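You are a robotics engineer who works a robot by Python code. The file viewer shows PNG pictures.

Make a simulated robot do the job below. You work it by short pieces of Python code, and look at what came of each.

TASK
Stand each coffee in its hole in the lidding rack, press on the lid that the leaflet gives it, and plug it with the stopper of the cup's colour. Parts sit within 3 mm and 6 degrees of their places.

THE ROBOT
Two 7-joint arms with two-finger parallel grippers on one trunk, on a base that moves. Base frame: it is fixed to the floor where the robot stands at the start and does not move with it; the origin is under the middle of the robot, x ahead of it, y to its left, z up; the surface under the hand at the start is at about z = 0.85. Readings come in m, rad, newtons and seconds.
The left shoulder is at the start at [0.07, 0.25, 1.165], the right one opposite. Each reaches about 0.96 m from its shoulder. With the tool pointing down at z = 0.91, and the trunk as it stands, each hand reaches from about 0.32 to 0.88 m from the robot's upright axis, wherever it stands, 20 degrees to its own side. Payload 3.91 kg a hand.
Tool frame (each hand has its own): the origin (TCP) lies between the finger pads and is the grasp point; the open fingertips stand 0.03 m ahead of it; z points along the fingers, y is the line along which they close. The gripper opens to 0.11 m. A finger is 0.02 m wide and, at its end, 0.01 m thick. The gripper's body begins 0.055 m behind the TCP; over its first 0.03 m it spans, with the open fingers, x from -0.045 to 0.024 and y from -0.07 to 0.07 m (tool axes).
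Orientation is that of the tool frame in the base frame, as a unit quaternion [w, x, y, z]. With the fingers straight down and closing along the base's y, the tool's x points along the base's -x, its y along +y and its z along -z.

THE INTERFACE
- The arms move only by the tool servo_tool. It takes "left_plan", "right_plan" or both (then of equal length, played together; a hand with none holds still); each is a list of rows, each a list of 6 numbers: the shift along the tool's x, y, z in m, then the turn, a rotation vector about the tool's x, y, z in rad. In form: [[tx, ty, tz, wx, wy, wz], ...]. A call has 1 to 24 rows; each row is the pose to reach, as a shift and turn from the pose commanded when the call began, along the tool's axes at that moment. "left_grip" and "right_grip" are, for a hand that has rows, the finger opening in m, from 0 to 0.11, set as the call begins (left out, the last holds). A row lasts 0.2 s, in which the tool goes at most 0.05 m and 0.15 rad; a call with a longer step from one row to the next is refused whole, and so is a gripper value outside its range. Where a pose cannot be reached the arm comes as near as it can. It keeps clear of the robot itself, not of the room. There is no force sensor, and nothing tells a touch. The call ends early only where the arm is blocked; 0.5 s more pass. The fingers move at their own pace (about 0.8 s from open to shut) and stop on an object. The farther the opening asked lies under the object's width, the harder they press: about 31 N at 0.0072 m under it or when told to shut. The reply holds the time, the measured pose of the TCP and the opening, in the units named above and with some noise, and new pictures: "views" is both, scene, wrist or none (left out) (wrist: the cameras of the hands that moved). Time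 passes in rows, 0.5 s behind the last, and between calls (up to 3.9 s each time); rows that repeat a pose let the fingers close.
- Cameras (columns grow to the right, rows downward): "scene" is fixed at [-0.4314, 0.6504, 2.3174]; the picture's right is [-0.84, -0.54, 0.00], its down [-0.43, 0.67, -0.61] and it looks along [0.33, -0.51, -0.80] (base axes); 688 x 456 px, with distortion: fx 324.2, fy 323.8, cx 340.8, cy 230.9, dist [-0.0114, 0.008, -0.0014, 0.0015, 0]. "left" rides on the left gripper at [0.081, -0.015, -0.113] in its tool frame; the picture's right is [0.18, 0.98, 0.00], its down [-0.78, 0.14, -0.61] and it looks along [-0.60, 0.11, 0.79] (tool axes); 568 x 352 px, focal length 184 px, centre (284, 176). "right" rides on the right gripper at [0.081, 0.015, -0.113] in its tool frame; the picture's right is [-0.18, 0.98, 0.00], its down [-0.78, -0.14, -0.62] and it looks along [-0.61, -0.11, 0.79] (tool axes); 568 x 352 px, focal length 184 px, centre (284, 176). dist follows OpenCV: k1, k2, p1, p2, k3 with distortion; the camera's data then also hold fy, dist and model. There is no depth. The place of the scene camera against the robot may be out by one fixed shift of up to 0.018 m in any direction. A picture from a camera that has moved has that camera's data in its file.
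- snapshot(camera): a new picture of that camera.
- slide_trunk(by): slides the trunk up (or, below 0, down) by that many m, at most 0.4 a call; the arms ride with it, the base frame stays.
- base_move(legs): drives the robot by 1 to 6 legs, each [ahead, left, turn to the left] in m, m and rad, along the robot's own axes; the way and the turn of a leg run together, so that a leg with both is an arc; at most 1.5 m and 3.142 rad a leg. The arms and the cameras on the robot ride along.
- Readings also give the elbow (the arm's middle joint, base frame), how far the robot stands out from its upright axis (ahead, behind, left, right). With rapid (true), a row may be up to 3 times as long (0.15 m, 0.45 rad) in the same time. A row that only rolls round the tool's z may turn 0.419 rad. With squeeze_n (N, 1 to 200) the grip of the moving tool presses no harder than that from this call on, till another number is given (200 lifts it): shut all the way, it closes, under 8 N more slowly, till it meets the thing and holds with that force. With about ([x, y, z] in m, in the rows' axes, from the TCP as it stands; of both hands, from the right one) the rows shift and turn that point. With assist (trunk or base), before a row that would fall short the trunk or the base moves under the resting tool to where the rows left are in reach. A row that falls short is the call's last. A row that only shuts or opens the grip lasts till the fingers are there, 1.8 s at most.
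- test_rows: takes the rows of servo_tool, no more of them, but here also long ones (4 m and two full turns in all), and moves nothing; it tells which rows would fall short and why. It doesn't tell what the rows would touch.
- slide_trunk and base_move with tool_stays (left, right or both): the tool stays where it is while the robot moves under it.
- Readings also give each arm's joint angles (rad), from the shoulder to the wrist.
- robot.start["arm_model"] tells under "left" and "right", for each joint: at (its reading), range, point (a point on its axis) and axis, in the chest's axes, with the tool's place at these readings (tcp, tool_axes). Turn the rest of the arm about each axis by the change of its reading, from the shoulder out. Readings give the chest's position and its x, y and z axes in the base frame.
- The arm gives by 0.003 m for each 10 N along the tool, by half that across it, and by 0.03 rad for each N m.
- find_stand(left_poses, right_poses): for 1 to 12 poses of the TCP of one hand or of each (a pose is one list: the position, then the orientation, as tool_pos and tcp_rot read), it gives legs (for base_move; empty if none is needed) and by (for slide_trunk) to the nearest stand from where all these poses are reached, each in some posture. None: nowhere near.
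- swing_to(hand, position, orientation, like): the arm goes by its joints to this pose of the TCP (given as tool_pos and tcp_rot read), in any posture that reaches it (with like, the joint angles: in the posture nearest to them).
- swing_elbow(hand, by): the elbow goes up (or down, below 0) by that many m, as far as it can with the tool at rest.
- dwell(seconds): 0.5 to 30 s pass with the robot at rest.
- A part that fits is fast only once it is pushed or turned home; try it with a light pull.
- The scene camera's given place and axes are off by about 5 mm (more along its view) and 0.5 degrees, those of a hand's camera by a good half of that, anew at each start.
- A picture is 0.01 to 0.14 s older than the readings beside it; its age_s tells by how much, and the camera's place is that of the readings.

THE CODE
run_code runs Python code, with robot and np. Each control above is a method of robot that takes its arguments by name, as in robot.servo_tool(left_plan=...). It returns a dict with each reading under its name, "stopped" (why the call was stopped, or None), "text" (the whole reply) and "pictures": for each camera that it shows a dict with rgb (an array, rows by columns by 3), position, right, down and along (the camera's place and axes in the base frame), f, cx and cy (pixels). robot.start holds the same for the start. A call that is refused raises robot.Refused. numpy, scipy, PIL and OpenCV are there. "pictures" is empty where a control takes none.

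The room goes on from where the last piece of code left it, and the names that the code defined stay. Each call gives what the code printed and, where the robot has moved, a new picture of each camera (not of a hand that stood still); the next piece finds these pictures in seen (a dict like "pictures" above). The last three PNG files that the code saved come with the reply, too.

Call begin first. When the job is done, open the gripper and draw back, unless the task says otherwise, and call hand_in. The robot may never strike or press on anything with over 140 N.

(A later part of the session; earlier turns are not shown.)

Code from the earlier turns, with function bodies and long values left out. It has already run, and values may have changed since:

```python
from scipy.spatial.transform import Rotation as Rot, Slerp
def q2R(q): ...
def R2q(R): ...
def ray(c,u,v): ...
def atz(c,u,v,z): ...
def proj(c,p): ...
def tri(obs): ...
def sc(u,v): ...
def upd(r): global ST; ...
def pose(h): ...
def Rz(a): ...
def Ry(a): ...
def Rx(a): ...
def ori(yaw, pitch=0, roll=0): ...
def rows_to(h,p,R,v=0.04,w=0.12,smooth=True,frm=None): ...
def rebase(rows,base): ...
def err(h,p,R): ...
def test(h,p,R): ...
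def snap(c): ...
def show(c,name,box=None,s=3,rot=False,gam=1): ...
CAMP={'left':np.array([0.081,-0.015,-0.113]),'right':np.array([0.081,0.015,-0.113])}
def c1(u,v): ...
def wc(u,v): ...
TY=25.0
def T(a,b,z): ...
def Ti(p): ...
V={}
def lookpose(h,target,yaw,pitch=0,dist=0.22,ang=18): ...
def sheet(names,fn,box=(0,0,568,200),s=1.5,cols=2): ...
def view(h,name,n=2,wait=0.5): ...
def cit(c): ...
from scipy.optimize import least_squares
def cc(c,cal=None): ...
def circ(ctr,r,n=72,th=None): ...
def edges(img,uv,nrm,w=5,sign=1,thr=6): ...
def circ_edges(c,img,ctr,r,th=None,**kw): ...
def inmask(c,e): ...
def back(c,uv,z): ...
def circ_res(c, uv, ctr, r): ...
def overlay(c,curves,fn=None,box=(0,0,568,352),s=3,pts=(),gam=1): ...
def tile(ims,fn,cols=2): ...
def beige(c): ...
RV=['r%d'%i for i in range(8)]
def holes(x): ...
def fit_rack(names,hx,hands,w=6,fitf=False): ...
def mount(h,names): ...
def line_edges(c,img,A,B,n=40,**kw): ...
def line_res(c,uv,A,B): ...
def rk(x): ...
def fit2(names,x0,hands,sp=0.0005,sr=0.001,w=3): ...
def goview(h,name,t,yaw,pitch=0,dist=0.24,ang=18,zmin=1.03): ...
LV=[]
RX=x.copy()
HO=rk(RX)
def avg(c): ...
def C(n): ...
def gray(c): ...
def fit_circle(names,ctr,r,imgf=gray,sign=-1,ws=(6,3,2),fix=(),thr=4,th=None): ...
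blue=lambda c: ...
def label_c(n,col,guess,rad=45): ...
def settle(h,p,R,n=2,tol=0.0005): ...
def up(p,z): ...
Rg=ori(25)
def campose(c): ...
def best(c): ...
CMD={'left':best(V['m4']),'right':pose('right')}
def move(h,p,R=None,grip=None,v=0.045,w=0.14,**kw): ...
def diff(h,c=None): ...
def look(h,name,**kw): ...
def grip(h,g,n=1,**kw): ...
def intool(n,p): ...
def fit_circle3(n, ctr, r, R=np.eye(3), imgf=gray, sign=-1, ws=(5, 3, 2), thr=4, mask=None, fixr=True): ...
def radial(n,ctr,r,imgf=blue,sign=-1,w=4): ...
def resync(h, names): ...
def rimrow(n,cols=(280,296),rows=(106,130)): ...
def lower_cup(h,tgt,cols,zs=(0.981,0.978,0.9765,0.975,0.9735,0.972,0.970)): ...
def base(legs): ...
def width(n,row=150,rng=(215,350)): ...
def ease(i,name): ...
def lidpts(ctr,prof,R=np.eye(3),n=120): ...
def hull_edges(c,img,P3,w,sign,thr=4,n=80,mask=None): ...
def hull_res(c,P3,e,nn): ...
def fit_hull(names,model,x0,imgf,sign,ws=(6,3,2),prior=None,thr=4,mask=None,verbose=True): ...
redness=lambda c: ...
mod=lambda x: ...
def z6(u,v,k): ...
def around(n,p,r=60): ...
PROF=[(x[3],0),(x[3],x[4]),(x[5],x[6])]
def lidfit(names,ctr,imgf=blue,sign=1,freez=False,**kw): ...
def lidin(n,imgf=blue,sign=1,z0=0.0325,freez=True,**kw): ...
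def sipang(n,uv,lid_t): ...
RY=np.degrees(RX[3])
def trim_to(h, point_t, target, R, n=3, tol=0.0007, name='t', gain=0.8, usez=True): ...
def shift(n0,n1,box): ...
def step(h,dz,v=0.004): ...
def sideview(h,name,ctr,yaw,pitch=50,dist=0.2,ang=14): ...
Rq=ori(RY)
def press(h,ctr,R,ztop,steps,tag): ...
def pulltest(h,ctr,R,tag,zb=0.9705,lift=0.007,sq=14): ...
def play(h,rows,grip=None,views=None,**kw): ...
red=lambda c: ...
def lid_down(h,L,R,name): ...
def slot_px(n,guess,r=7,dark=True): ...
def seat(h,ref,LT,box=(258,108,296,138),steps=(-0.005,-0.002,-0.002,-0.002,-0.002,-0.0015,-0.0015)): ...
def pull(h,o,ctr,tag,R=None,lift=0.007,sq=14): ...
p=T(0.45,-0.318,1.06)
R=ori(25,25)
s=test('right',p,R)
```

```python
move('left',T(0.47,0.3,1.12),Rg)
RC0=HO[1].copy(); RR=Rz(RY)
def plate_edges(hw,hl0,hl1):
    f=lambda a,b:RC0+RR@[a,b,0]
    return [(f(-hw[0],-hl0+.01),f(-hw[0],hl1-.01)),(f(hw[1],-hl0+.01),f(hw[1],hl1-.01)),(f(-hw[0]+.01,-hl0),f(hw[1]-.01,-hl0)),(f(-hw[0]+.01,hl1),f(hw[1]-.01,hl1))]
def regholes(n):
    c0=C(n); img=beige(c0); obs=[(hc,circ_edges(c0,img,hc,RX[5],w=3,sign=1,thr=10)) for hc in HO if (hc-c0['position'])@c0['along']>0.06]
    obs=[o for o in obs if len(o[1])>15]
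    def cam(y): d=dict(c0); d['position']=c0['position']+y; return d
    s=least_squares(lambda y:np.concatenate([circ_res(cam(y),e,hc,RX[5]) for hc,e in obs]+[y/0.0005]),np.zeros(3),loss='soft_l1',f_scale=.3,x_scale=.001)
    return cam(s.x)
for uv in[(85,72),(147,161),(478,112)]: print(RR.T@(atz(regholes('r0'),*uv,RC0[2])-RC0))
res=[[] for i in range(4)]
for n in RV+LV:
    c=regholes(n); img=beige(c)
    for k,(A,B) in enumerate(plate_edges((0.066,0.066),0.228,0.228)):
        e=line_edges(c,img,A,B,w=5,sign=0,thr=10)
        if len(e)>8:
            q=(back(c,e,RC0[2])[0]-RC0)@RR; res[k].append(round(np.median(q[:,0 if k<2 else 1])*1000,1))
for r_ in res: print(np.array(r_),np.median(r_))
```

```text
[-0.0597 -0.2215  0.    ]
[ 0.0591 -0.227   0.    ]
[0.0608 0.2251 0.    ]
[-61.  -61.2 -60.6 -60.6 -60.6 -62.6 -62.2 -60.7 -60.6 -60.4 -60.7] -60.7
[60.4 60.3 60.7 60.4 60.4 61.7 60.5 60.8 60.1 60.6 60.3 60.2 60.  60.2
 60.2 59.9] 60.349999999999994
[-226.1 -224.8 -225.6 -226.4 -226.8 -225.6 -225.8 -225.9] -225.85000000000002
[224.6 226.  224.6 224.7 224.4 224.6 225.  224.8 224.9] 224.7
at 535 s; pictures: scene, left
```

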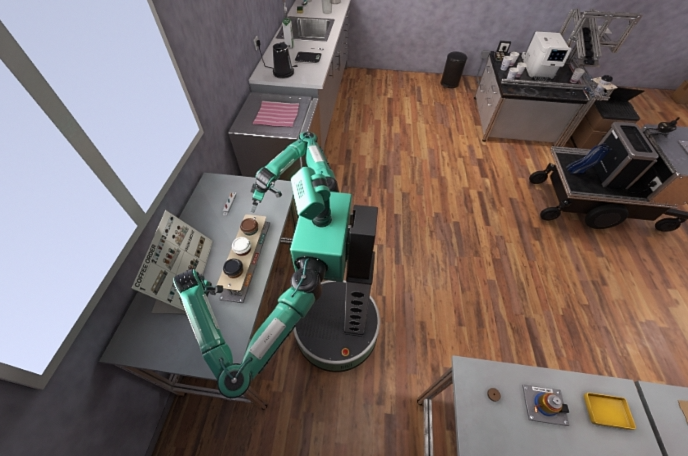

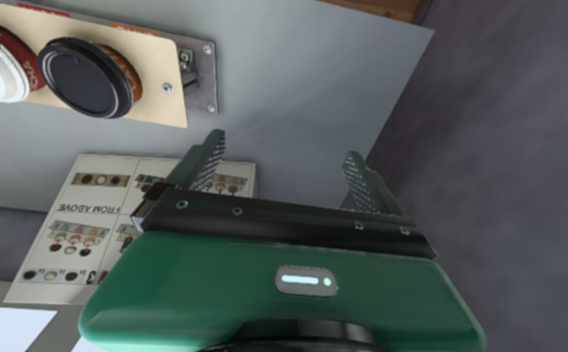

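```python
PE=plate_edges((0.0607,0.0603),0.2257,0.2248)
C0=C
def register(n,verbose=True):
    V[n].pop('reg',None); c0=C0(n); img=beige(c0)
    def cam(y):
        d=dict(c0); d['position']=c0['position']+y[:3]; Rm=Rot.from_rotvec(y[3:]).as_matrix()
        for k in('right','down','along'): d[k]=Rm@c0[k]
        return d
    y=np.zeros(6)
    for w in(3,2):
        obs=[(A,B,line_edges(cam(y),img,A,B,n=(120 if k<2 else 40),w=w,sign=0,thr=10)) for k,(A,B) in enumerate(PE)]
        obs=[o for o in obs if len(o[2])>6]
        y=least_squares(lambda y:np.concatenate([line_res(cam(y),e,A,B) for A,B,e in obs]+[y[:3]/0.002,y[3:]/0.003]),y,loss='cauchy',f_scale=.35,x_scale=.001).x
    V[n]['reg']=cam(y)
    if verbose: print(n,'reg',(Ti(y[:3])*1000).round(1),(y[3:]*1000).round(1),[(len(e),np.median(np.abs(line_res(cam(y),e,A,B))).round(2)) for A,B,e in obs])
def C(n): return V[n].get('reg') or C0(n)
move('right',up(HO[2],1.07),Rq,grip=0.11); look('right','t'); resync('right',['t'])
for i in(2,1,0):
    move('right',up(HO[i],1.06),Rq); look('right','L%d'%i,n=3); register('L%d'%i)
chroma=lambda c:c['rgb'][...,0].astype(float)-c['rgb'][...,2]
LID=[None]*3
for i,(f,sg) in enumerate([(beige,1),(chroma,1),(beige,1)]):
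    LID[i]=lidfit(['L%d'%i],up(HO[i],0.9712),f,sg,thr=3); print('   off hole',(RR.T@(LID[i]-HO[i])*1000).round(1))
tile([overlay(C('L%d'%i),[lidpts(LID[i],PROF,n=60)],box=(225,65,345,175),s=5.3,gam=.8) for i in range(3)],'a.png',3)
```

```text
right cmd [ 0.4776 -0.2084  1.07  ] tool-cmd [-1.2 -1.6 -0.1] mm [-5. -3. -2.] mrad | cam-cmd [-1.1 -1.   0.5] [-6. -4. -2.] gap 0.1097
resync [-1.1649 -1.3473  0.22  ]
right cmd [ 0.4776 -0.2084  1.06  ] tool-cmd [ 0.1 -0.3 -0.8] mm [ 3. -3. -2.] mrad | cam-cmd [ 0.   0.9 -0.3] [ 5. -4. -1.] gap 0.1097
L2 reg [-0.2 -0.6  0.3] [0.2 0.3 1.4] [(96, np.float64(0.11)), (96, np.float64(0.25)), (33, np.float64(0.07))]
right cmd [ 0.4788 -0.0809  1.06  ] tool-cmd [-0.4  3.   2.4] mm [ 3. -3.  1.] mrad | cam-cmd [0.3 3.2 2.3] [ 4. -3. -1.] gap 0.1097
L1 reg [ 0.8 -1.9 -0.2] [-0.1  5.9  0.7] [(115, np.float64(0.13)), (85, np.float64(0.28)), (40, np.float64(0.07)), (40, np.float64(0.13))]
right cmd [0.4801 0.0467 1.06  ] tool-cmd [-2.   0.3  0.3] mm [ 3. -3.  1.] mrad | cam-cmd [-0.8  0.4  0.7] [ 4. -3. -1.] gap 0.1097
L0 reg [-0.2  0.1  0.1] [ 1.7 -0.  -0.2] [(107, np.float64(0.17)), (85, np.float64(0.19)), (13, np.float64(0.09)), (32, np.float64(0.07))]
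[(80, 0.27)]
['L0'] lid [0.4796 0.0466 0.9712] in tool [-0.0007 -0.0009  0.0893]
   off hole [-0.4 -0.2 33.1]
[(73, 0.17)]
['L1'] lid [ 0.478  -0.0813  0.9712] in tool [ 0.001  -0.0039  0.0911]
   off hole [-0.8 -0.4 33.1]
[(79, 0.17)]
['L2'] lid [ 0.4753 -0.206   0.9712] in tool [0.0026 0.0017 0.0883]
   off hole [-2.3  2.4 33.1]
at 543 s; pictures: scene, right, a.png
```

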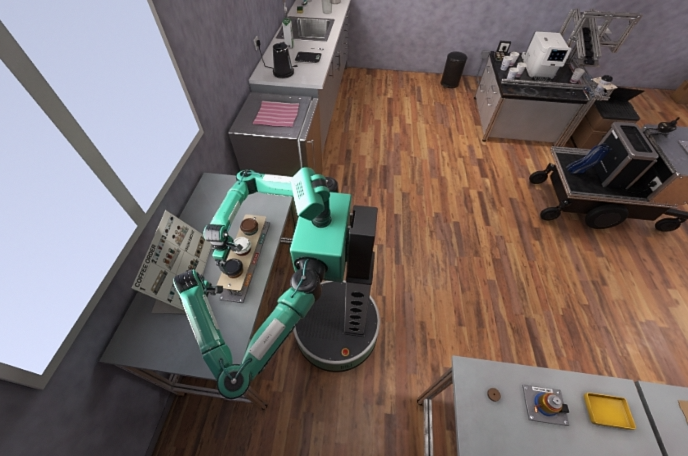

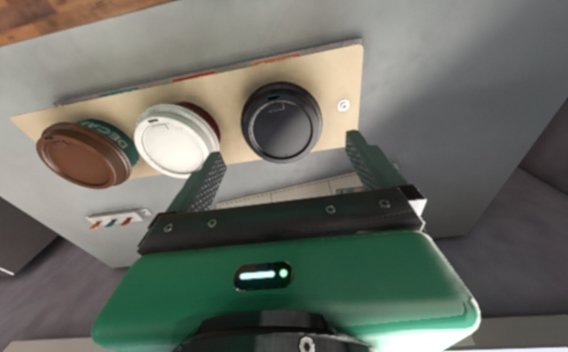

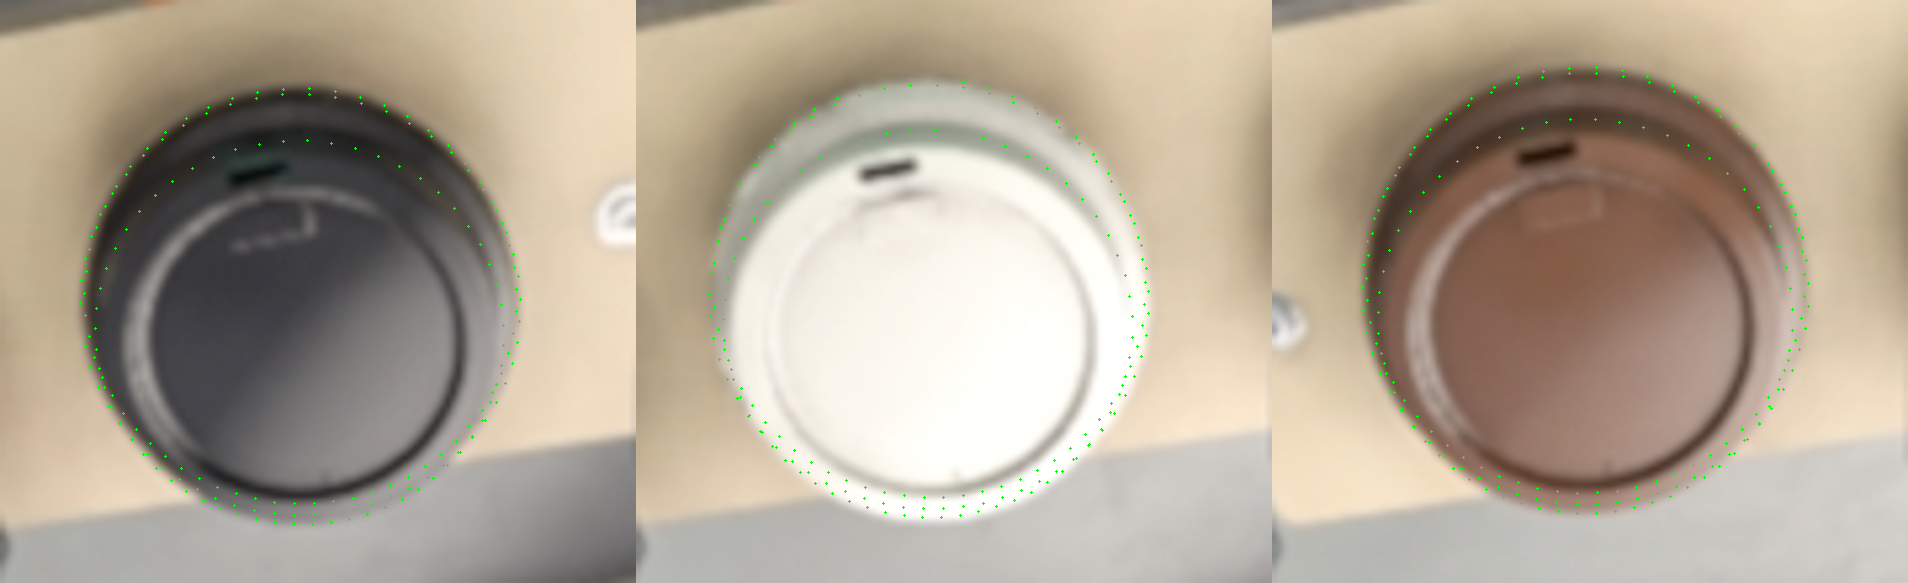

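```python
def regtool(n):
    # tool pose from the registered camera
    c=V[n]; r=c['reg']; c0=C0(n); tp,tR=best(c)
    M=np.array([r['right'],r['down'],r['along']]).T@np.array([c0['right'],c0['down'],c0['along']])
    return r['position']+M@(tp-c0['position']),M@tR
h='right'
move(h,up(LID[2],1.05),Rq,grip=0.106,squeeze_n=30)
move(h,up(LID[2],1.003),Rq,v=0.012)
for k in range(3):
    look(h,'t'); register('t'); e=regtool('t')[0]-up(LID[2],1.001); print((Ti(e)*1000).round(1))
    if np.linalg.norm(e[:2])<0.0008 and abs(e[2])<0.0015: break
    move(h,CMD[h][0]-0.8*e,v=0.004)
grip(h,0.08,5,squeeze_n=14); look(h,'c1'); register('c1'); l0=lidfit(['c1'],LID[2],beige,1); off=l0-regtool('c1')[0]; print('lid-tool',Ti(off))
step(h,0.006,v=0.003)
for k in range(4):
    look(h,'t'); register('t'); e=regtool('t')[0]+off-HO[2]; e[2]=0; print((Ti(e)*1000).round(1))
    if np.linalg.norm(e[:2])<0.0006: break
    move(h,CMD[h][0]-0.8*e,v=0.003)
step(h,-0.0065,v=0.003); look(h,'t'); register('t'); print(Ti(regtool('t')[0]+off-HO[2]))
grip(h,0.106,3,squeeze_n=12); move(h,up(CMD[h][0],1.06),v=0.015); look(h,'L2',n=3); register('L2')
LID[2]=lidfit(['L2'],up(HO[2],0.9712),beige,1,thr=3); print('   off hole',(RR.T@(LID[2]-HO[2])*1000).round(1))
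```

```text
right cmd [ 0.4753 -0.206   1.003 ] tool-cmd [-0.4  0.9  0.7] mm [ 3. -3.  1.] mrad | cam-cmd [-0.6  2.1  2.5] [ 3. -3. -1.] gap 0.1055
t reg [-0.1 -1.1 -0.4] [1.5 0.8 0.5] [(86, np.float64(0.14)), (44, np.float64(0.17)), (25, np.float64(0.06))]
[-0.7  0.6  3.1]
right cmd [ 0.4759 -0.2065  1.0005] tool-cmd [-0.9  1.   1.2] mm [ 3. -3. -2.] mrad | cam-cmd [-0.1  1.   2.4] [ 4. -3. -2.] gap 0.1055
t reg [-0.3 -1.3 -0.3] [1.6 0.7 2.4] [(85, np.float64(0.15)), (43, np.float64(0.16)), (25, np.float64(0.05))]
[-0.2 -0.4  1. ]
right cmd [ 0.4759 -0.2065  1.0005] tool-cmd [-0.2 -0.3  0.3] mm [ 3.  5. -2.] mrad | cam-cmd [ 0.8 -0.2  2.1] [ 2.  4. -2.] gap 0.0935
c1 reg [-0.5 -1.  -0. ] [2.4 0.5 2.5] [(85, np.float64(0.16)), (40, np.float64(0.15)), (24, np.float64(0.07))]
[(60, 0.37)]
['c1'] lid [ 0.4751 -0.2065  0.9712] in tool [0.0009 0.0001 0.0305]
lid-tool [-0.0007  0.0008 -0.0304]
right cmd [ 0.4759 -0.2065  1.0065] tool-cmd [ 0.6 -0.5 -0.1] mm [ 6.  7. -4.] mrad | cam-cmd [1.3 0.7 0.8] [ 5.  4. -1.] gap 0.0934
t reg [-0.3 -1.1 -0.2] [3.8 0.5 2.4] [(87, np.float64(0.16)), (36, np.float64(0.13)), (25, np.float64(0.09))]
[-1.5  2.4  0. ]
right cmd [ 0.4771 -0.2084  1.0065] tool-cmd [ 0.9  1.9 -1.3] mm [10.  6. -2.] mrad | cam-cmd [ 1.3  0.8 -0.8] [ 7.  3. -1.] gap 0.0934
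t reg [-0.  -0.7  0.7] [1.2 0.3 1.6] [(86, np.float64(0.12)), (41, np.float64(0.18)), (25, np.float64(0.07))]
[0.  1.8 0. ]
right cmd [ 0.4771 -0.2098  1.0065] tool-cmd [ 0.7  0.8 -0.4] mm [10.  6. -2.] mrad | cam-cmd [ 2.2  0.5 -0.1] [ 7.  5. -2.] gap 0.0934
t reg [ 0.1 -0.1  0.3] [0.9 0.2 1.8] [(86, np.float64(0.15)), (40, np.float64(0.2)), (25, np.float64(0.08))]
[0.4 0.2 0. ]
right cmd [ 0.4771 -0.2098  1.    ] tool-cmd [-0.   0.3  2.5] mm [ 1.  6. -2.] mrad | cam-cmd [-0.3  0.   2.4] [ 5.  5. -2.] gap 0.0934
t reg [-0.3 -0.9 -0.1] [4.1 0.4 1.4] [(85, np.float64(0.15)), (38, np.float64(0.14)), (24, np.float64(0.07))]
[-0.0015 -0.0008  0.0339]
right cmd [ 0.4771 -0.2098  1.06  ] tool-cmd [-0.2  1.6  0.8] mm [4. 7. 7.] mrad | cam-cmd [-0.2  0.6  0.4] [6. 5. 7.] gap 0.1063
L2 reg [-0.7 -0.3  0.5] [0.6 0.5 1.2] [(102, np.float64(0.12)), (95, np.float64(0.23)), (32, np.float64(0.03))]
[(80, 0.17)]
['L2'] lid [ 0.4752 -0.2091  0.9712] in tool [ 0.0012 -0.0008  0.0894]
   off hole [-2.4 -0.6 33.1]
at 559 s; pictures: scene, right
```

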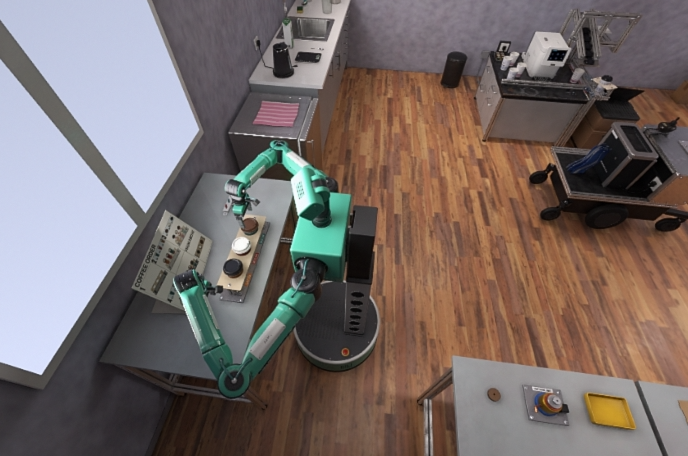

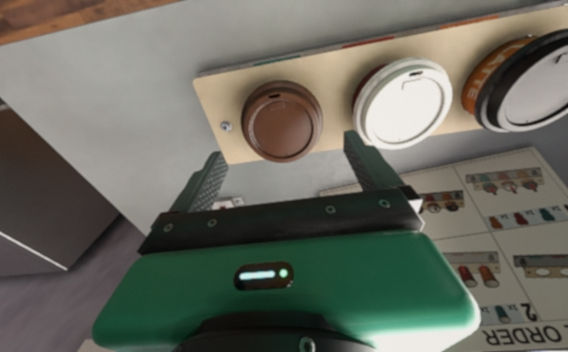

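```python
def recentre(i,f,bias=np.zeros(3)):
    h='right'
    move(h,up(LID[i],1.05),Rq,grip=0.106,squeeze_n=30)
    move(h,up(LID[i],1.001),Rq,v=0.012)
    for k in range(3):
        view(h,'t'); register('t',False); e=regtool('t')[0]-up(LID[i],1.001); print((Ti(e)*1000).round(1))
        if np.linalg.norm(e[:2])<0.0008 and abs(e[2])<0.0015: break
        move(h,CMD[h][0]-0.8*e,v=0.004)
    grip(h,0.08,5,squeeze_n=14); view(h,'c1'); register('c1',False); off=LID[i]-regtool('c1')[0]; print('lid-tool',Ti(off)); off[:2]=(Rz(TY)@[Ti(off)[0],0,0])[:2]
    R0=regtool('c1')[1]
    step(h,0.008,v=0.003); step(h,-0.003,v=0.003)
    for k in range(4):
        view(h,'t'); register('t',False); tp,tR=regtool('t'); e=tp+tR@R0.T@(off+[0,0,-0.11])-HO[i]-bias; z=e[2]; e[2]=0; print('foot',(Ti(e)*1000).round(1),tp[2].round(4))
        if np.linalg.norm(e[:2])<0.0006: break
        move(h,CMD[h][0]-0.8*e+[0,0,-0.0005],v=0.003)
    step(h,-(tp[2]-regtool('c1')[0][2])-0.002,v=0.003); look(h,'t'); register('t',False); print(Ti(regtool('t')[0]+off-HO[i]))
    grip(h,0.106,3,squeeze_n=12); move(h,up(CMD[h][0],1.06),v=0.015); look(h,'L%d'%i,n=3); register('L%d'%i)
    LID[i]=lidfit(['L%d'%i],up(HO[i],0.9712),f,1,thr=3); print('   off hole',(RR.T@(LID[i]-HO[i])*1000).round(1))
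recentre(2,beige)
```

```text
[-0.2  0.4  0.4]
lid-tool [ 0.0003 -0.0001 -0.0301]
foot [-1.6 -0.6  0. ] 1.0072
foot [-0.3 -0.2  0. ] 1.0063
right cmd [ 0.4764 -0.2085  0.9985] tool-cmd [-0.7 -0.4  1.7] mm [ 0. -0.  5.] mrad | cam-cmd [0.9 1.  2.8] [ 2. -2.  7.] gap 0.0935
[-0.0009 -0.0007  0.0329]
right cmd [ 0.4764 -0.2085  1.06  ] tool-cmd [ 1.3  1.  -0.5] mm [0. 2. 5.] mrad | cam-cmd [ 0.6 -0.6  0.2] [0. 1. 6.] gap 0.1061
L2 reg [ 0.1 -0.   0. ] [1.8 0.3 2.1] [(100, np.float64(0.13)), (94, np.float64(0.23)), (33, np.float64(0.06))]
[(80, 0.16)]
['L2'] lid [ 0.4765 -0.208   0.9712] in tool [0.0007 0.0003 0.0886]
   off hole [-1.1  0.4 33.1]
at 573 s; pictures: scene
```

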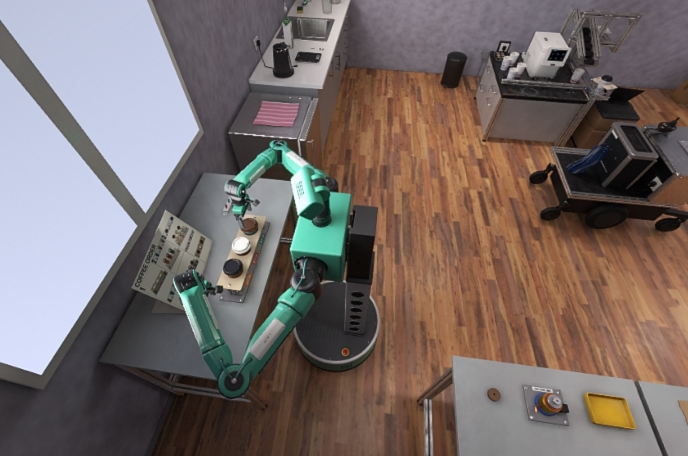

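```python
p,e=tri([(C('t1'),261.5,131.5),(C('o1'),420,93),(C('r1'),35,65)]); print(Ti(p),e)
SM=p.copy()
move('right',T(0.62,-0.42,1.06),Rg,grip=0.11)
goview2=lambda n,yaw,pi,d,ang:(move('right',*lookpose('right',SM,yaw,pi,d,ang)),look('right',n,n=4))
for n,yaw,pi,d,ang in[('s0',25,0,0.19,20),('s1',25,35,0.185,14),('s2',-65,0,0.2,20),('s3',-25,35,0.19,14),('s4',70,30,0.19,14)]:
    p,R=lookpose('right',SM,yaw,pi,d,ang); tipz=(p+R@[0.01,0,0.03])[2]; s=test('right',p,R); print(n,Ti(p),tipz,Ti(p+R@CAMP['right']),s)
```

```text
[ 0.696  -0.4441  0.8742] [array([-0.6,  0.5]), array([ 0.7, -1.2]), array([ 0.1, -0.7])]
s0 [ 0.712  -0.4591  0.9398] 0.9097658400977695 [ 0.631  -0.4441  1.0528] every row is in reach
s1 [ 0.6875 -0.4591  0.9495] 0.9191803471592891 [ 0.5563 -0.4441  0.9956] every row is in reach
s2 [ 0.681  -0.4567  0.9492] 0.9191627663056285 [ 0.696  -0.3757  1.0622] every row is in reach
s3 [ 0.6766 -0.4444  0.9528] 0.9224606423042416 [ 0.6038 -0.3343  0.9989] every row is in reach
s4 [ 0.7028 -0.4585  0.9535] 0.9225571714716159 [ 0.6026 -0.5375  1.0109] right hand would fall short: row 3, 4 (row 3: joint 7 at its end (1 is at the shoulder); short by 0.037 m and 0.244 rad; another posture of the arm reaches the last pose; with assist the robot looks for a place from which the rows are in reach)
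at 576 s; pictures: scene, right
```

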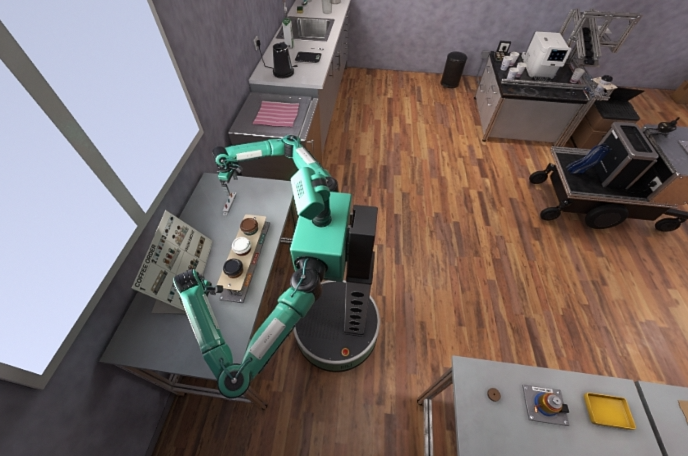

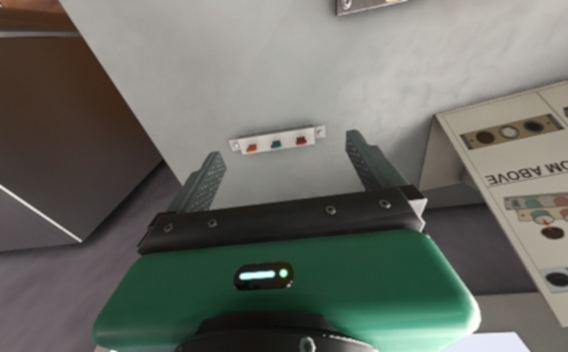

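```python
for n,yaw,pi,d,ang in[('s0',25,0,0.195,20),('s1',25,40,0.185,12),('s3',-25,35,0.19,14),('s2',-65,0,0.2,20),('s4',-65,35,0.2,12)]:
    goview2(n,yaw,pi,d,ang)
move('right',up(CMD['right'][0],1.0),ori(-65))
tile([overlay(C(n),[],box=tuple(np.array(around(n,SM,75))+[0,20,0,-20]),s=6) for n in['s0','s1','s2','s3','s4']],'a.png',2)
print([tuple(np.array(around(n,SM,75))+[0,20,0,-20]) for n in['s0','s1','s2','s3','s4']])
```

```text
right cmd [ 0.7103 -0.4591  0.9445] tool-cmd [-0.7  1.8 -0.8] mm [ 6.  1. -1.] mrad | cam-cmd [-1.   2.4  0.6] [ 5. -1. -3.] gap 0.1098
right cmd [ 0.6849 -0.4591  0.9536] tool-cmd [1.3 2.7 0.1] mm [ 7.  1. -1.] mrad | cam-cmd [ 0.9  2.2 -1. ] [7. 1. 1.] gap 0.1098
right cmd [ 0.6766 -0.4444  0.9528] tool-cmd [ 0.7  1.8 -0.1] mm [6. 0. 0.] mrad | cam-cmd [1.2 1.7 0.8] [4. 0. 0.] gap 0.1098
right cmd [ 0.681  -0.4567  0.9492] tool-cmd [ 0.6  2.4 -1.8] mm [4. 0. 6.] mrad | cam-cmd [ 0.6  1.8 -0.4] [5. 2. 5.] gap 0.1098
right cmd [ 0.681  -0.429   0.9645] tool-cmd [-0.8  2.1 -1.8] mm [6. 6. 3.] mrad | cam-cmd [ 0.8  2.1 -0.5] [5. 3. 5.] gap 0.1098
[(np.int64(216), np.int64(62), np.int64(366), np.int64(172)), (np.int64(211), np.int64(32), np.int64(361), np.int64(142)), (np.int64(219), np.int64(64), np.int64(369), np.int64(174)), (np.int64(213), np.int64(40), np.int64(363), np.int64(150)), (np.int64(215), np.int64(35), np.int64(365), np.int64(145))]
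at 590 s; pictures: scene, right, a.png
```

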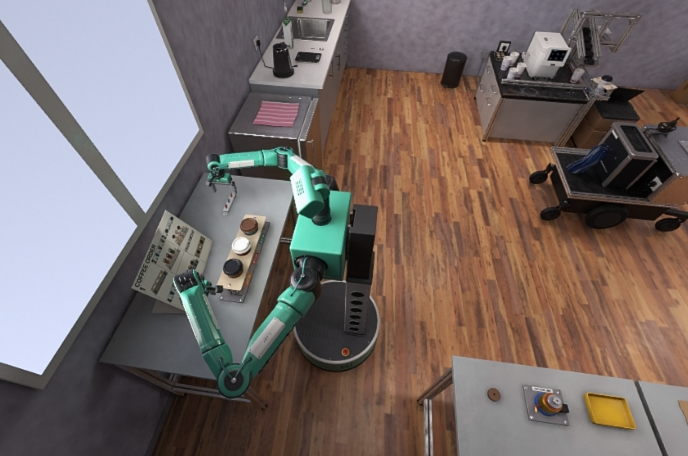

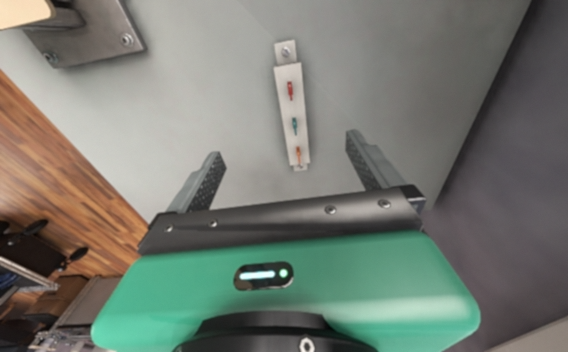

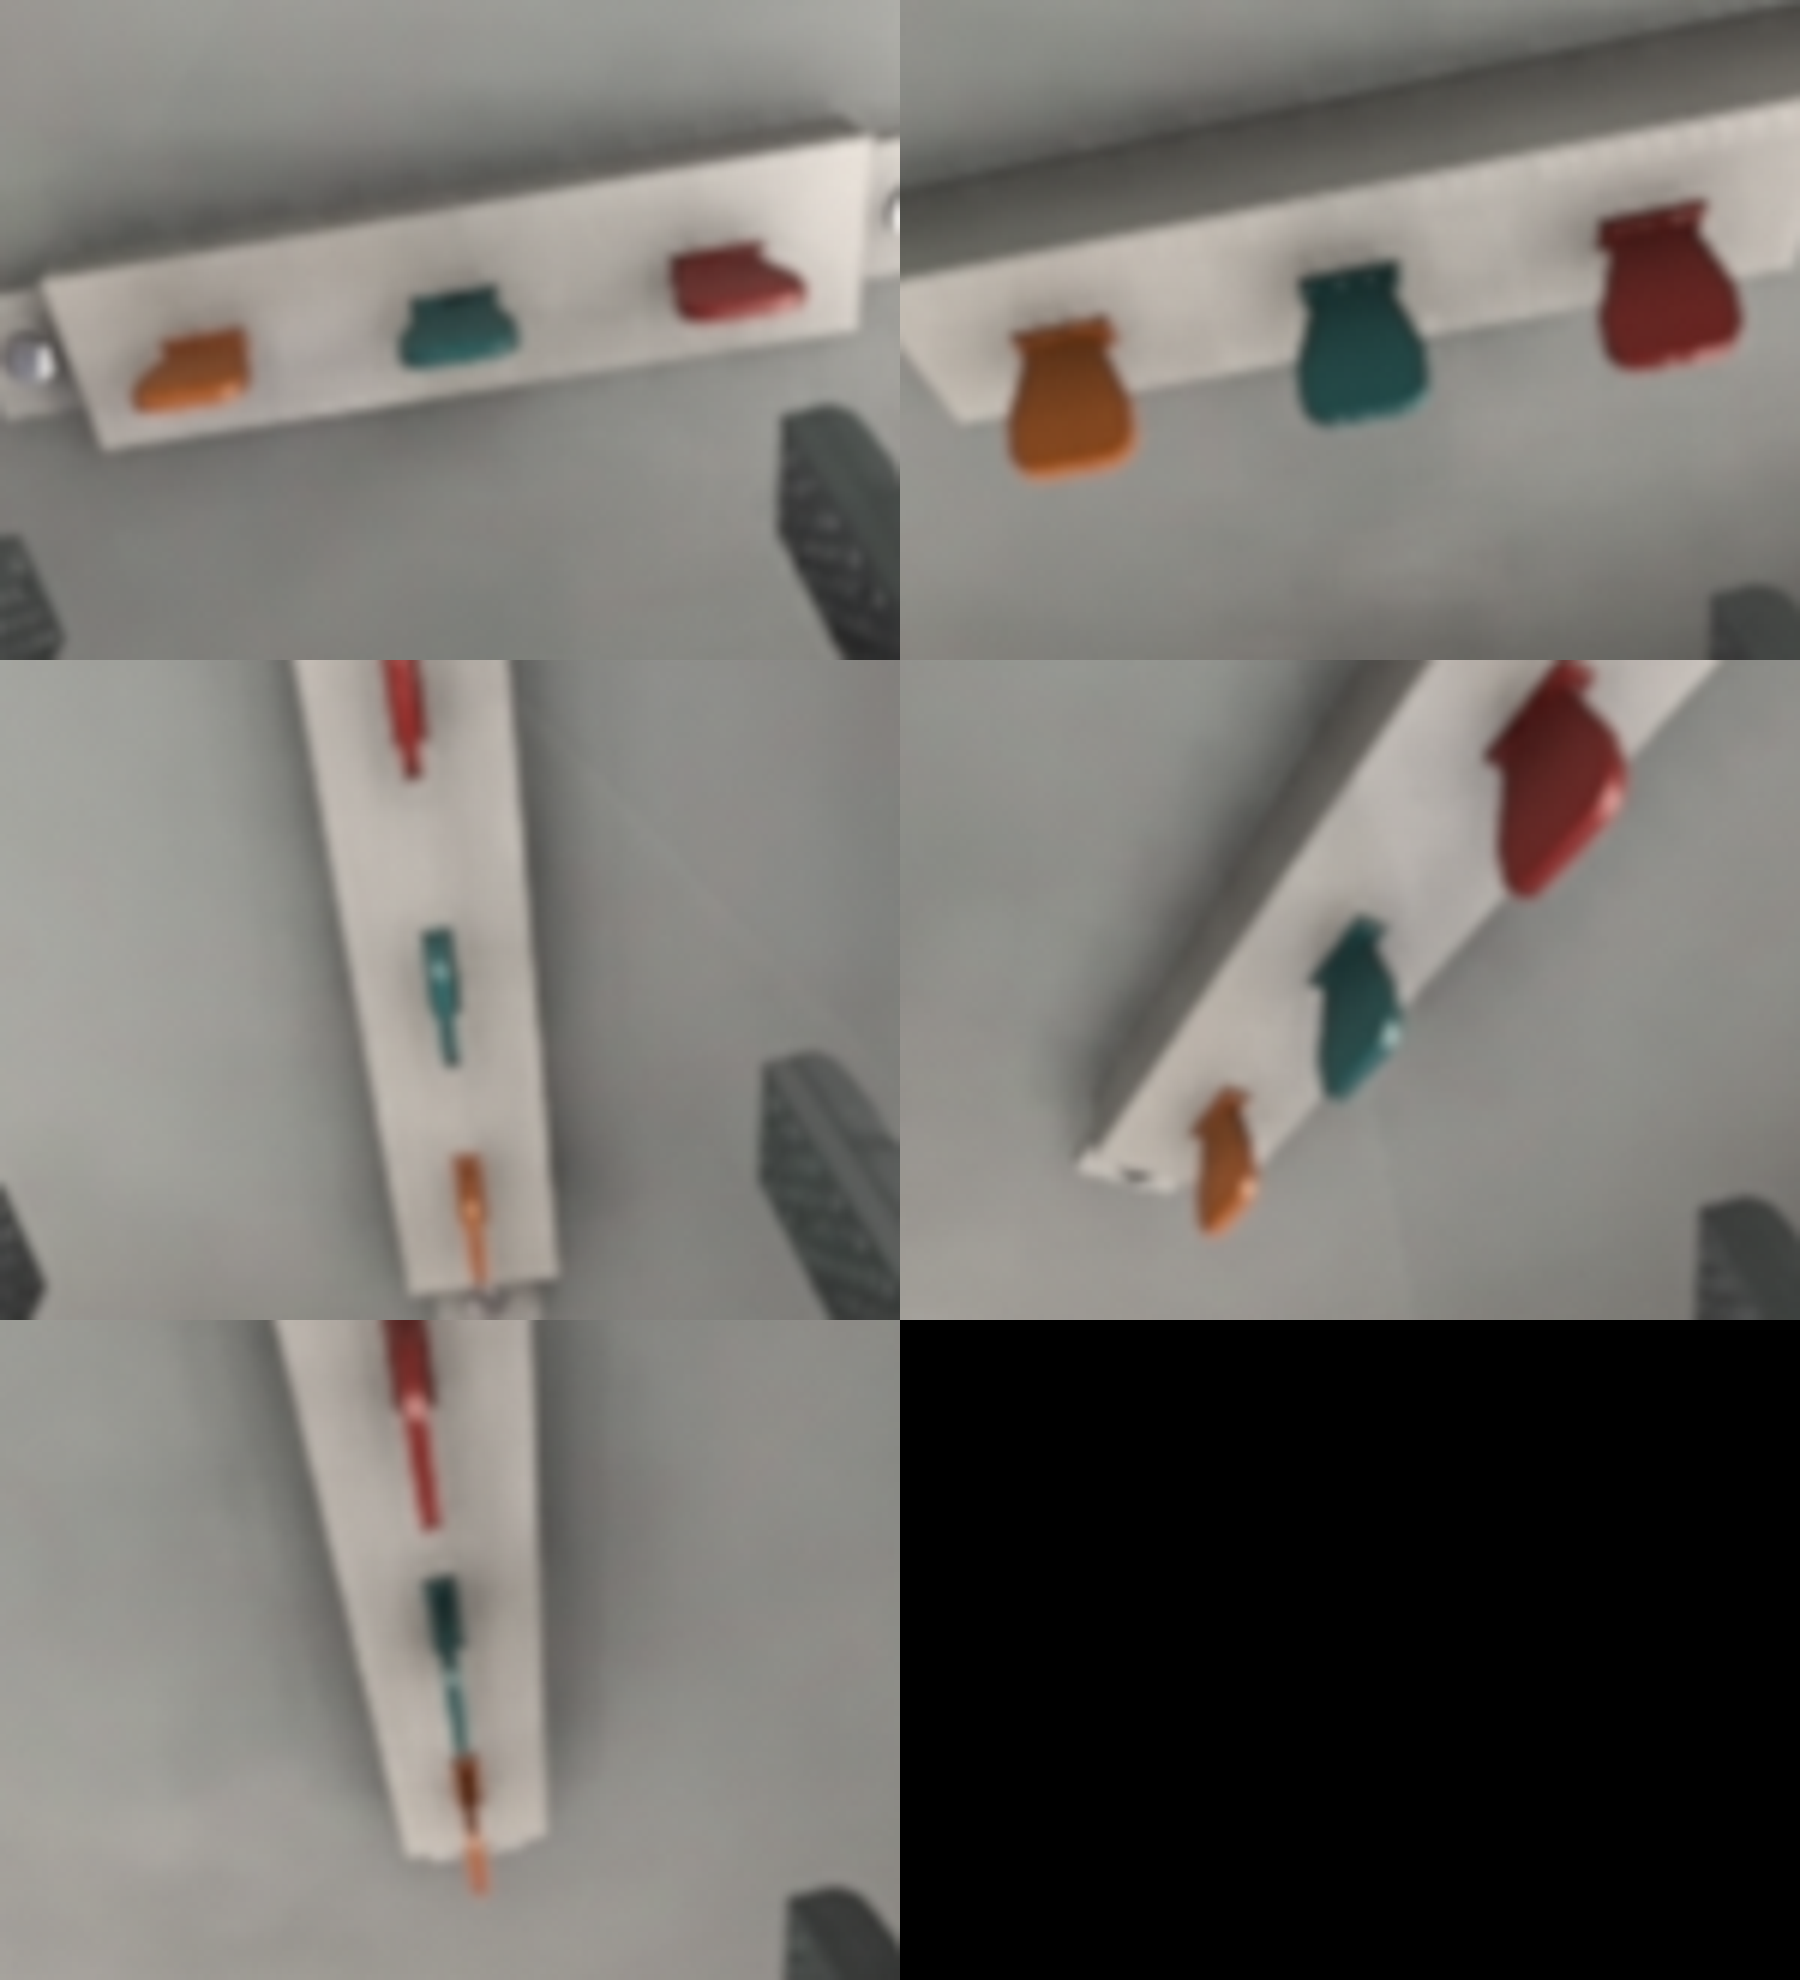

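```python
BX={'s0':(216,62,0),'s1':(211,32,1),'s2':(219,64,2),'s3':(213,40,3),'s4':(215,35,4)}
def sp_(n,u,v):
    x0,y0,k=BX[n]; return (C(n),x0+(u-900*(k%2))/6-.5,y0+(v-660*(k//2))/6-.5)
def tr_(name,*o):
    p,e=tri([sp_(*a) for a in o]); print(name,Ti(p),[list(map(float,x)) for x in e]); return p
tr_('holder far -b back',('s0',104,450),('s1',965,423),('s2',558,1275),('s4',548,1833))
tr_('holder far -b front',('s0',43,280),('s2',409,1296),('s4',405,1857),('s3',1097,1150))
tr_('teal flange +b front',('s0',497,286),('s1',1398,260),('s2',421,931),('s3',1358,914),('s4',423,1579))
tr_('teal flange -b front',('s0',410,301),('s1',1299,279),('s3',1310,980))
tr_('orange flange +b front',('s0',246,328),('s1',1110,316),('s2',454,1156),('s3',1227,1087))
tr_('orange flange -b front',('s0',162,342),('s1',1011,334),('s3',1192,1132))
tr_('red flange +b front',('s0',764,241),('s1',1707,200))
tr_('red flange -b front',('s0',671,257),('s1',1597,220),('s3',1484,756))
tr_('teal top',('s0',460,357),('s1',1368,418),('s3',1368,1072))
```

```text
holder far -b back [ 0.7097 -0.5129  0.8651] [[0.6, 0.5], [-0.3, -0.3], [-0.1, 0.3], [-0.3, -0.1]]
holder far -b front [ 0.6774 -0.5125  0.8651] [[0.4, 0.5], [0.1, -0.2], [-0.0, -0.5], [-0.8, 0.6]]
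teal flange +b front [ 0.6918 -0.436   0.8658] [[0.3, 0.5], [0.4, -0.3], [0.1, 1.0], [0.1, -0.6], [-0.3, 0.1]]
teal flange -b front [ 0.6915 -0.4512  0.8663] [[0.2, 0.5], [0.0, 0.1], [-0.5, -0.3]]
orange flange +b front [ 0.6912 -0.4802  0.8664] [[0.3, 0.6], [0.1, 0.2], [-0.2, 0.6], [-0.2, -0.7]]
orange flange -b front [ 0.6908 -0.4957  0.8666] [[0.1, 0.4], [0.2, 0.3], [-0.5, -0.4]]
red flange +b front [ 0.6913 -0.3919  0.8669] [[-0.2, 0.1], [0.2, -0.0]]
red flange -b front [ 0.6921 -0.4069  0.8659] [[-0.1, 0.6], [0.4, -0.0], [-0.7, -0.3]]
teal top [ 0.6945 -0.4436  0.8888] [[0.3, 1.1], [0.3, -0.3], [-1.1, -0.2]]
at 590 s; pictures: none, as the robot has not moved
```

```python
resync('right',['s2','s4'])
SP={'teal':T(0.6940,-0.4436,0.865),'orange':T(0.6936,-0.488,0.865),'red':T(0.6943,-0.3994,0.865)}
Rs=ori(RY-90)
def stop_model(p,R=None):
    R=RR if R is None else R
    fl=[[a,b,z] for a in(-.0025,.0025) for b in(-.0076,.0076) for z in(0,.002)]
    tb=[[a,b,z] for a in(-.0013,.0013) for b,z in[(-.006,.002),(.006,.002),(-.009,.017),(.009,.017),(-.007,.024),(.007,.024)]]
    return np.array(p)+np.array(fl+tb)@R.T
ST_T=np.array([0.003,0,0.040])   # flange underside centre in the tool
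g=SP['red']-Rs@ST_T
move('right',g+[0,0,0.05],Rs,grip=0.03,squeeze_n=200); look('right','g0')
move('right',g+[0,0,0.02],Rs,v=0.015); look('right','g1',n=3)
tile([overlay(C(n),[stop_model(SP[k]) for k in SP],box=(245,70,335,170),s=9) for n in['g0','g1']],'a.png',2)
```

```text
resync [ 0.3069  2.097  -1.1258]
right cmd [ 0.6943 -0.4024  0.955 ] tool-cmd [0.2 0.6 2.2] mm [-1. -6. -4.] mrad | cam-cmd [-0.6  1.9  4.2] [-3. -5. -4.] gap 0.0297
right cmd [ 0.6943 -0.4024  0.925 ] tool-cmd [0.3 1.2 0.8] mm [-1. -6. -4.] mrad | cam-cmd [-0.1  2.2  1.2] [-3. -4. -3.] gap 0.0297
at 593 s; pictures: scene, right, a.png
```

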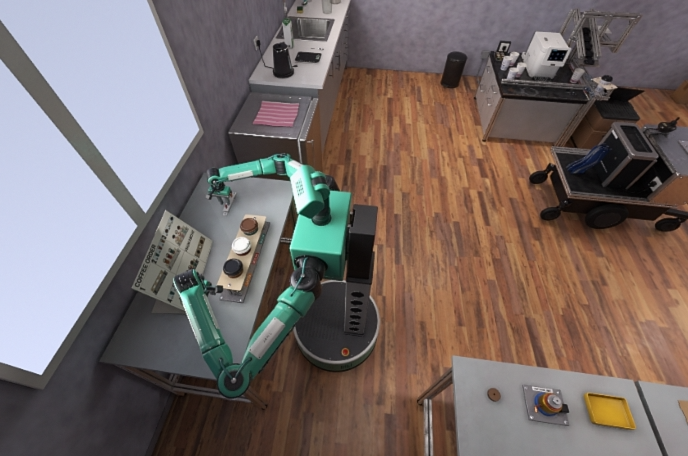

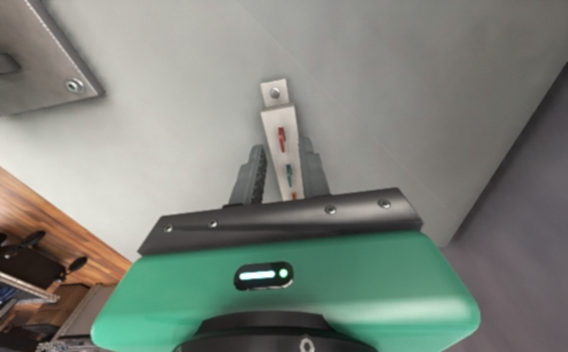

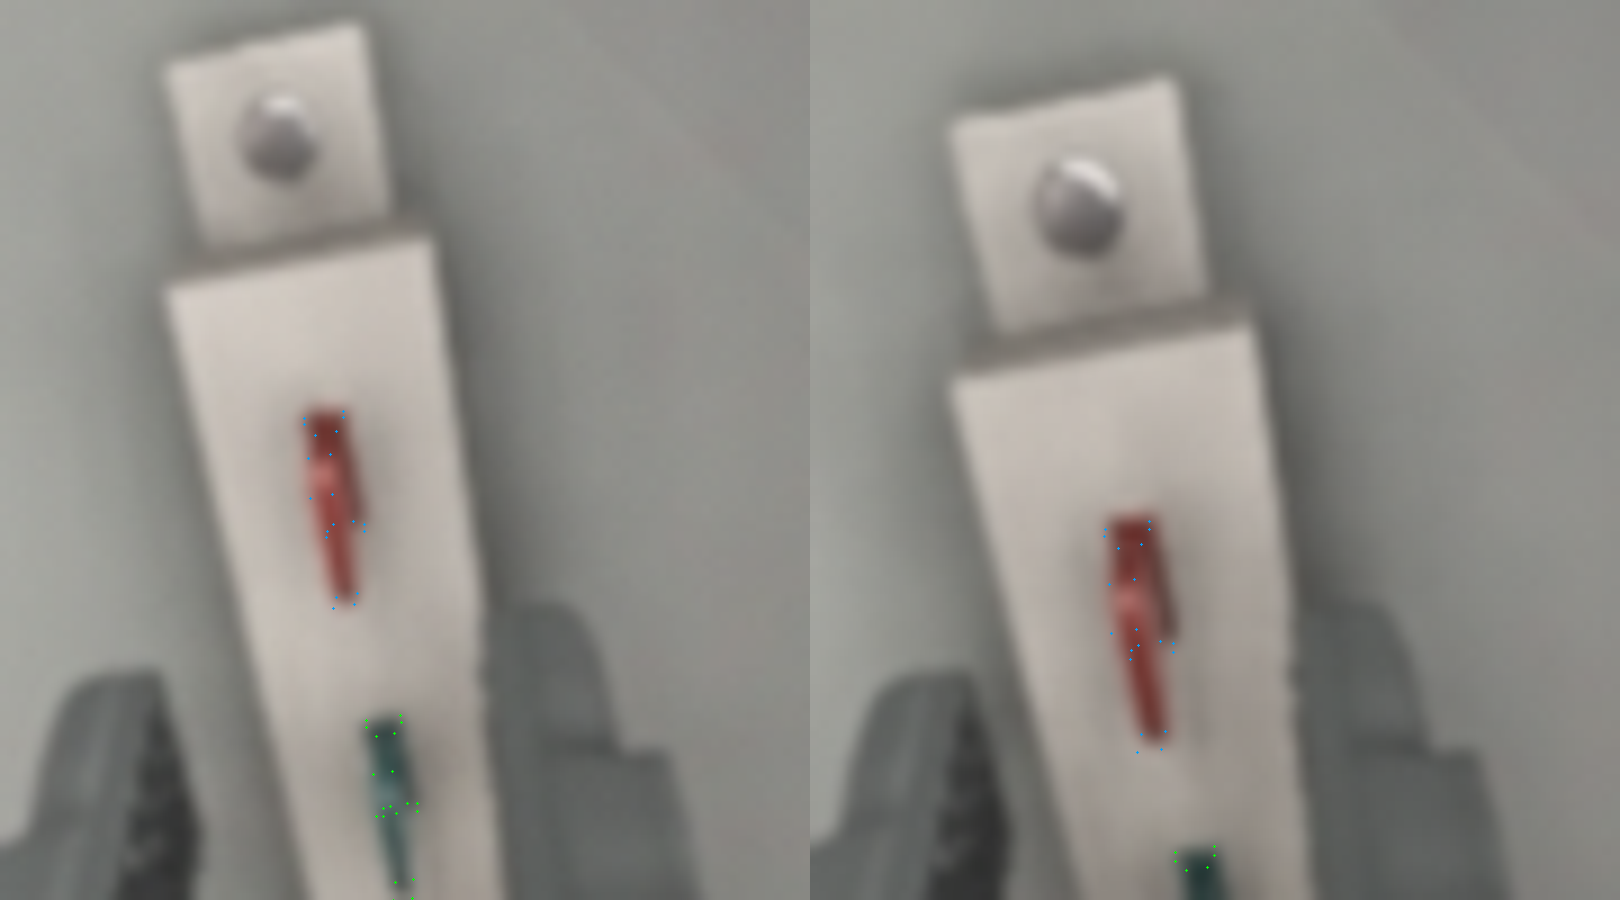

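```python
resync('right',['g1'])
move('right',g,Rs,v=0.01,grip=0.014); trim_to('right',ST_T,SP['red'],Rs,n=2,tol=0.0007,name='g2')
grip('right',0.0,4); look('right','g3',n=3)
tile([overlay(C(n),[stop_model(SP[k]) for k in SP],box=(250,105,320,175),s=12) for n in['g2','g3']],'a.png',2)
```

```text
resync [0.0935 1.6929 0.9978]
right cmd [ 0.6943 -0.4024  0.905 ] tool-cmd [-0.8 -1.4 -0.4] mm [1. 6. 1.] mrad | cam-cmd [ 0.7 -0.6 -0.6] [1. 6. 3.] gap 0.0135
   off mm [-0.3 -1.  -0.5]
right cmd [ 0.6945 -0.4016  0.9054] tool-cmd [-0.1 -1.5 -1.4] mm [1. 6. 1.] mrad | cam-cmd [-0.3 -0.5 -0.9] [1. 5. 0.] gap 0.0135
   off mm [-0.1 -0.2 -0.7]
right cmd [ 0.6945 -0.4016  0.9054] tool-cmd [-0.  -1.5 -1.3] mm [0. 7. 1.] mrad | cam-cmd [-0.1 -0.4 -0.8] [1. 6. 0.] gap 0.0017
at 597 s; pictures: scene, right, a.png
```

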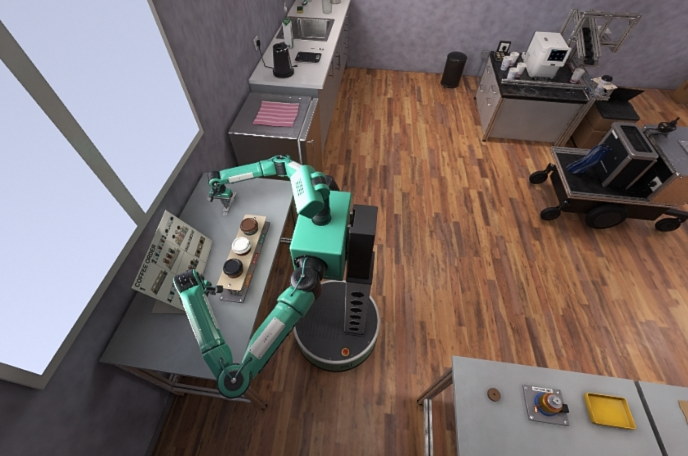

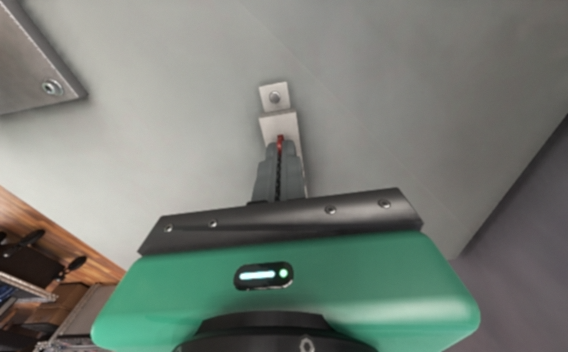

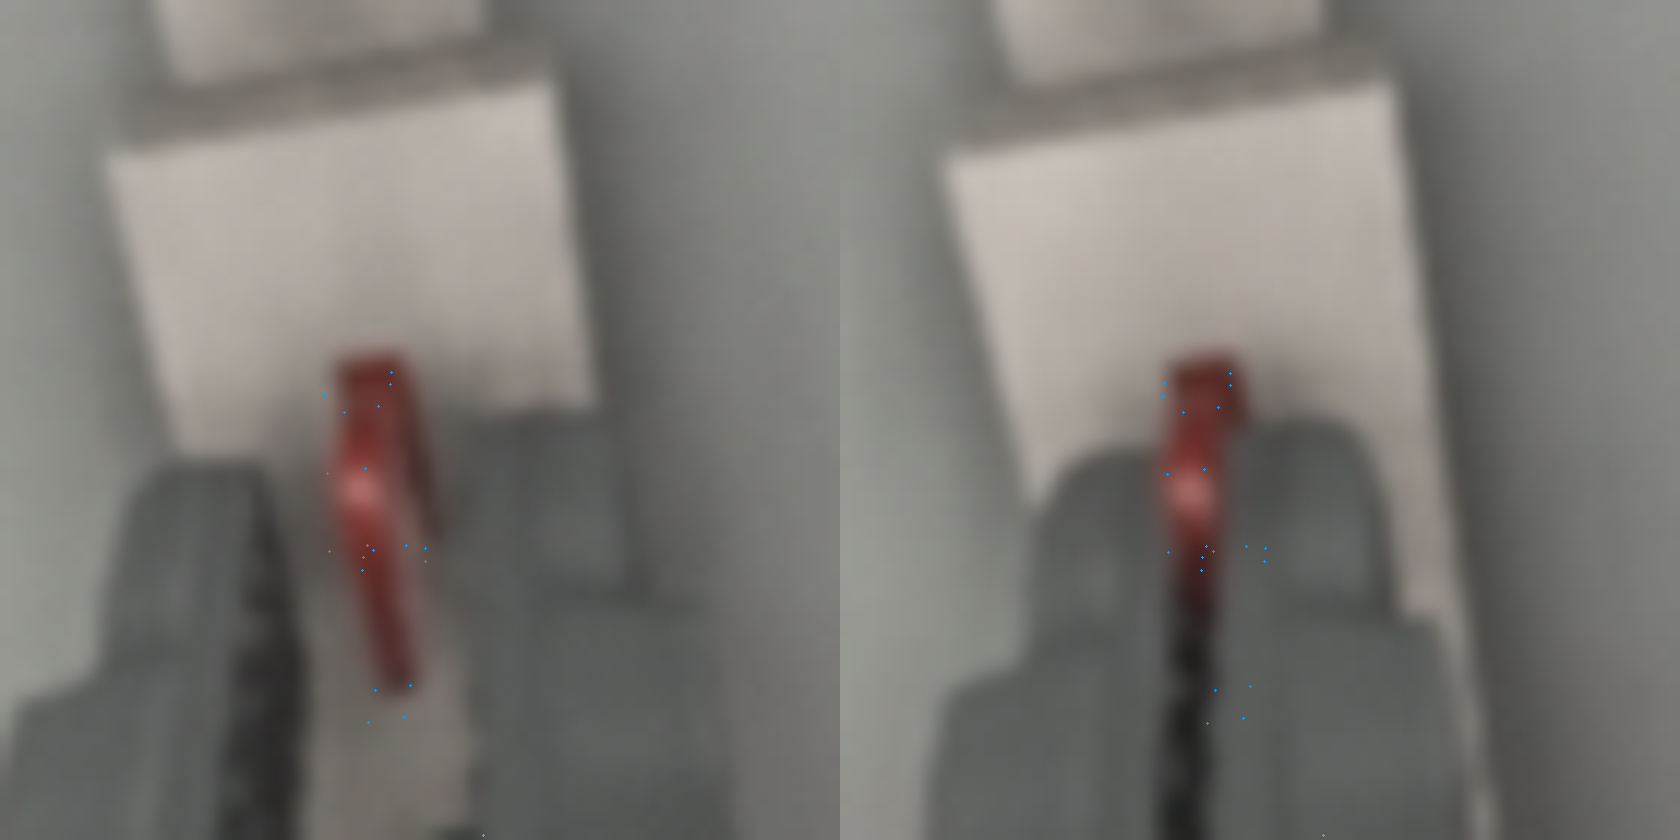

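```python
step('right',0.012,v=0.003); look('right','g4',n=3)
step('right',0.03,v=0.01); look('right','g5',n=3)
tile([overlay(C(n),[],box=(255,105,305,165),s=12) for n in['g3','g4','g5']],'a.png',3)
```

```text
right cmd [ 0.6945 -0.4016  0.9174] tool-cmd [ 0.6 -0.9 -0.6] mm [0. 7. 1.] mrad | cam-cmd [ 0.5 -0.8 -0.8] [2. 7. 2.] gap 0.0017
right cmd [ 0.6945 -0.4016  0.9474] tool-cmd [-0.6 -0.9  1.1] mm [0. 7. 1.] mrad | cam-cmd [-0.2  0.1  0.5] [1. 5. 1.] gap 0.0017
at 601 s; pictures: scene, right, a.png
```

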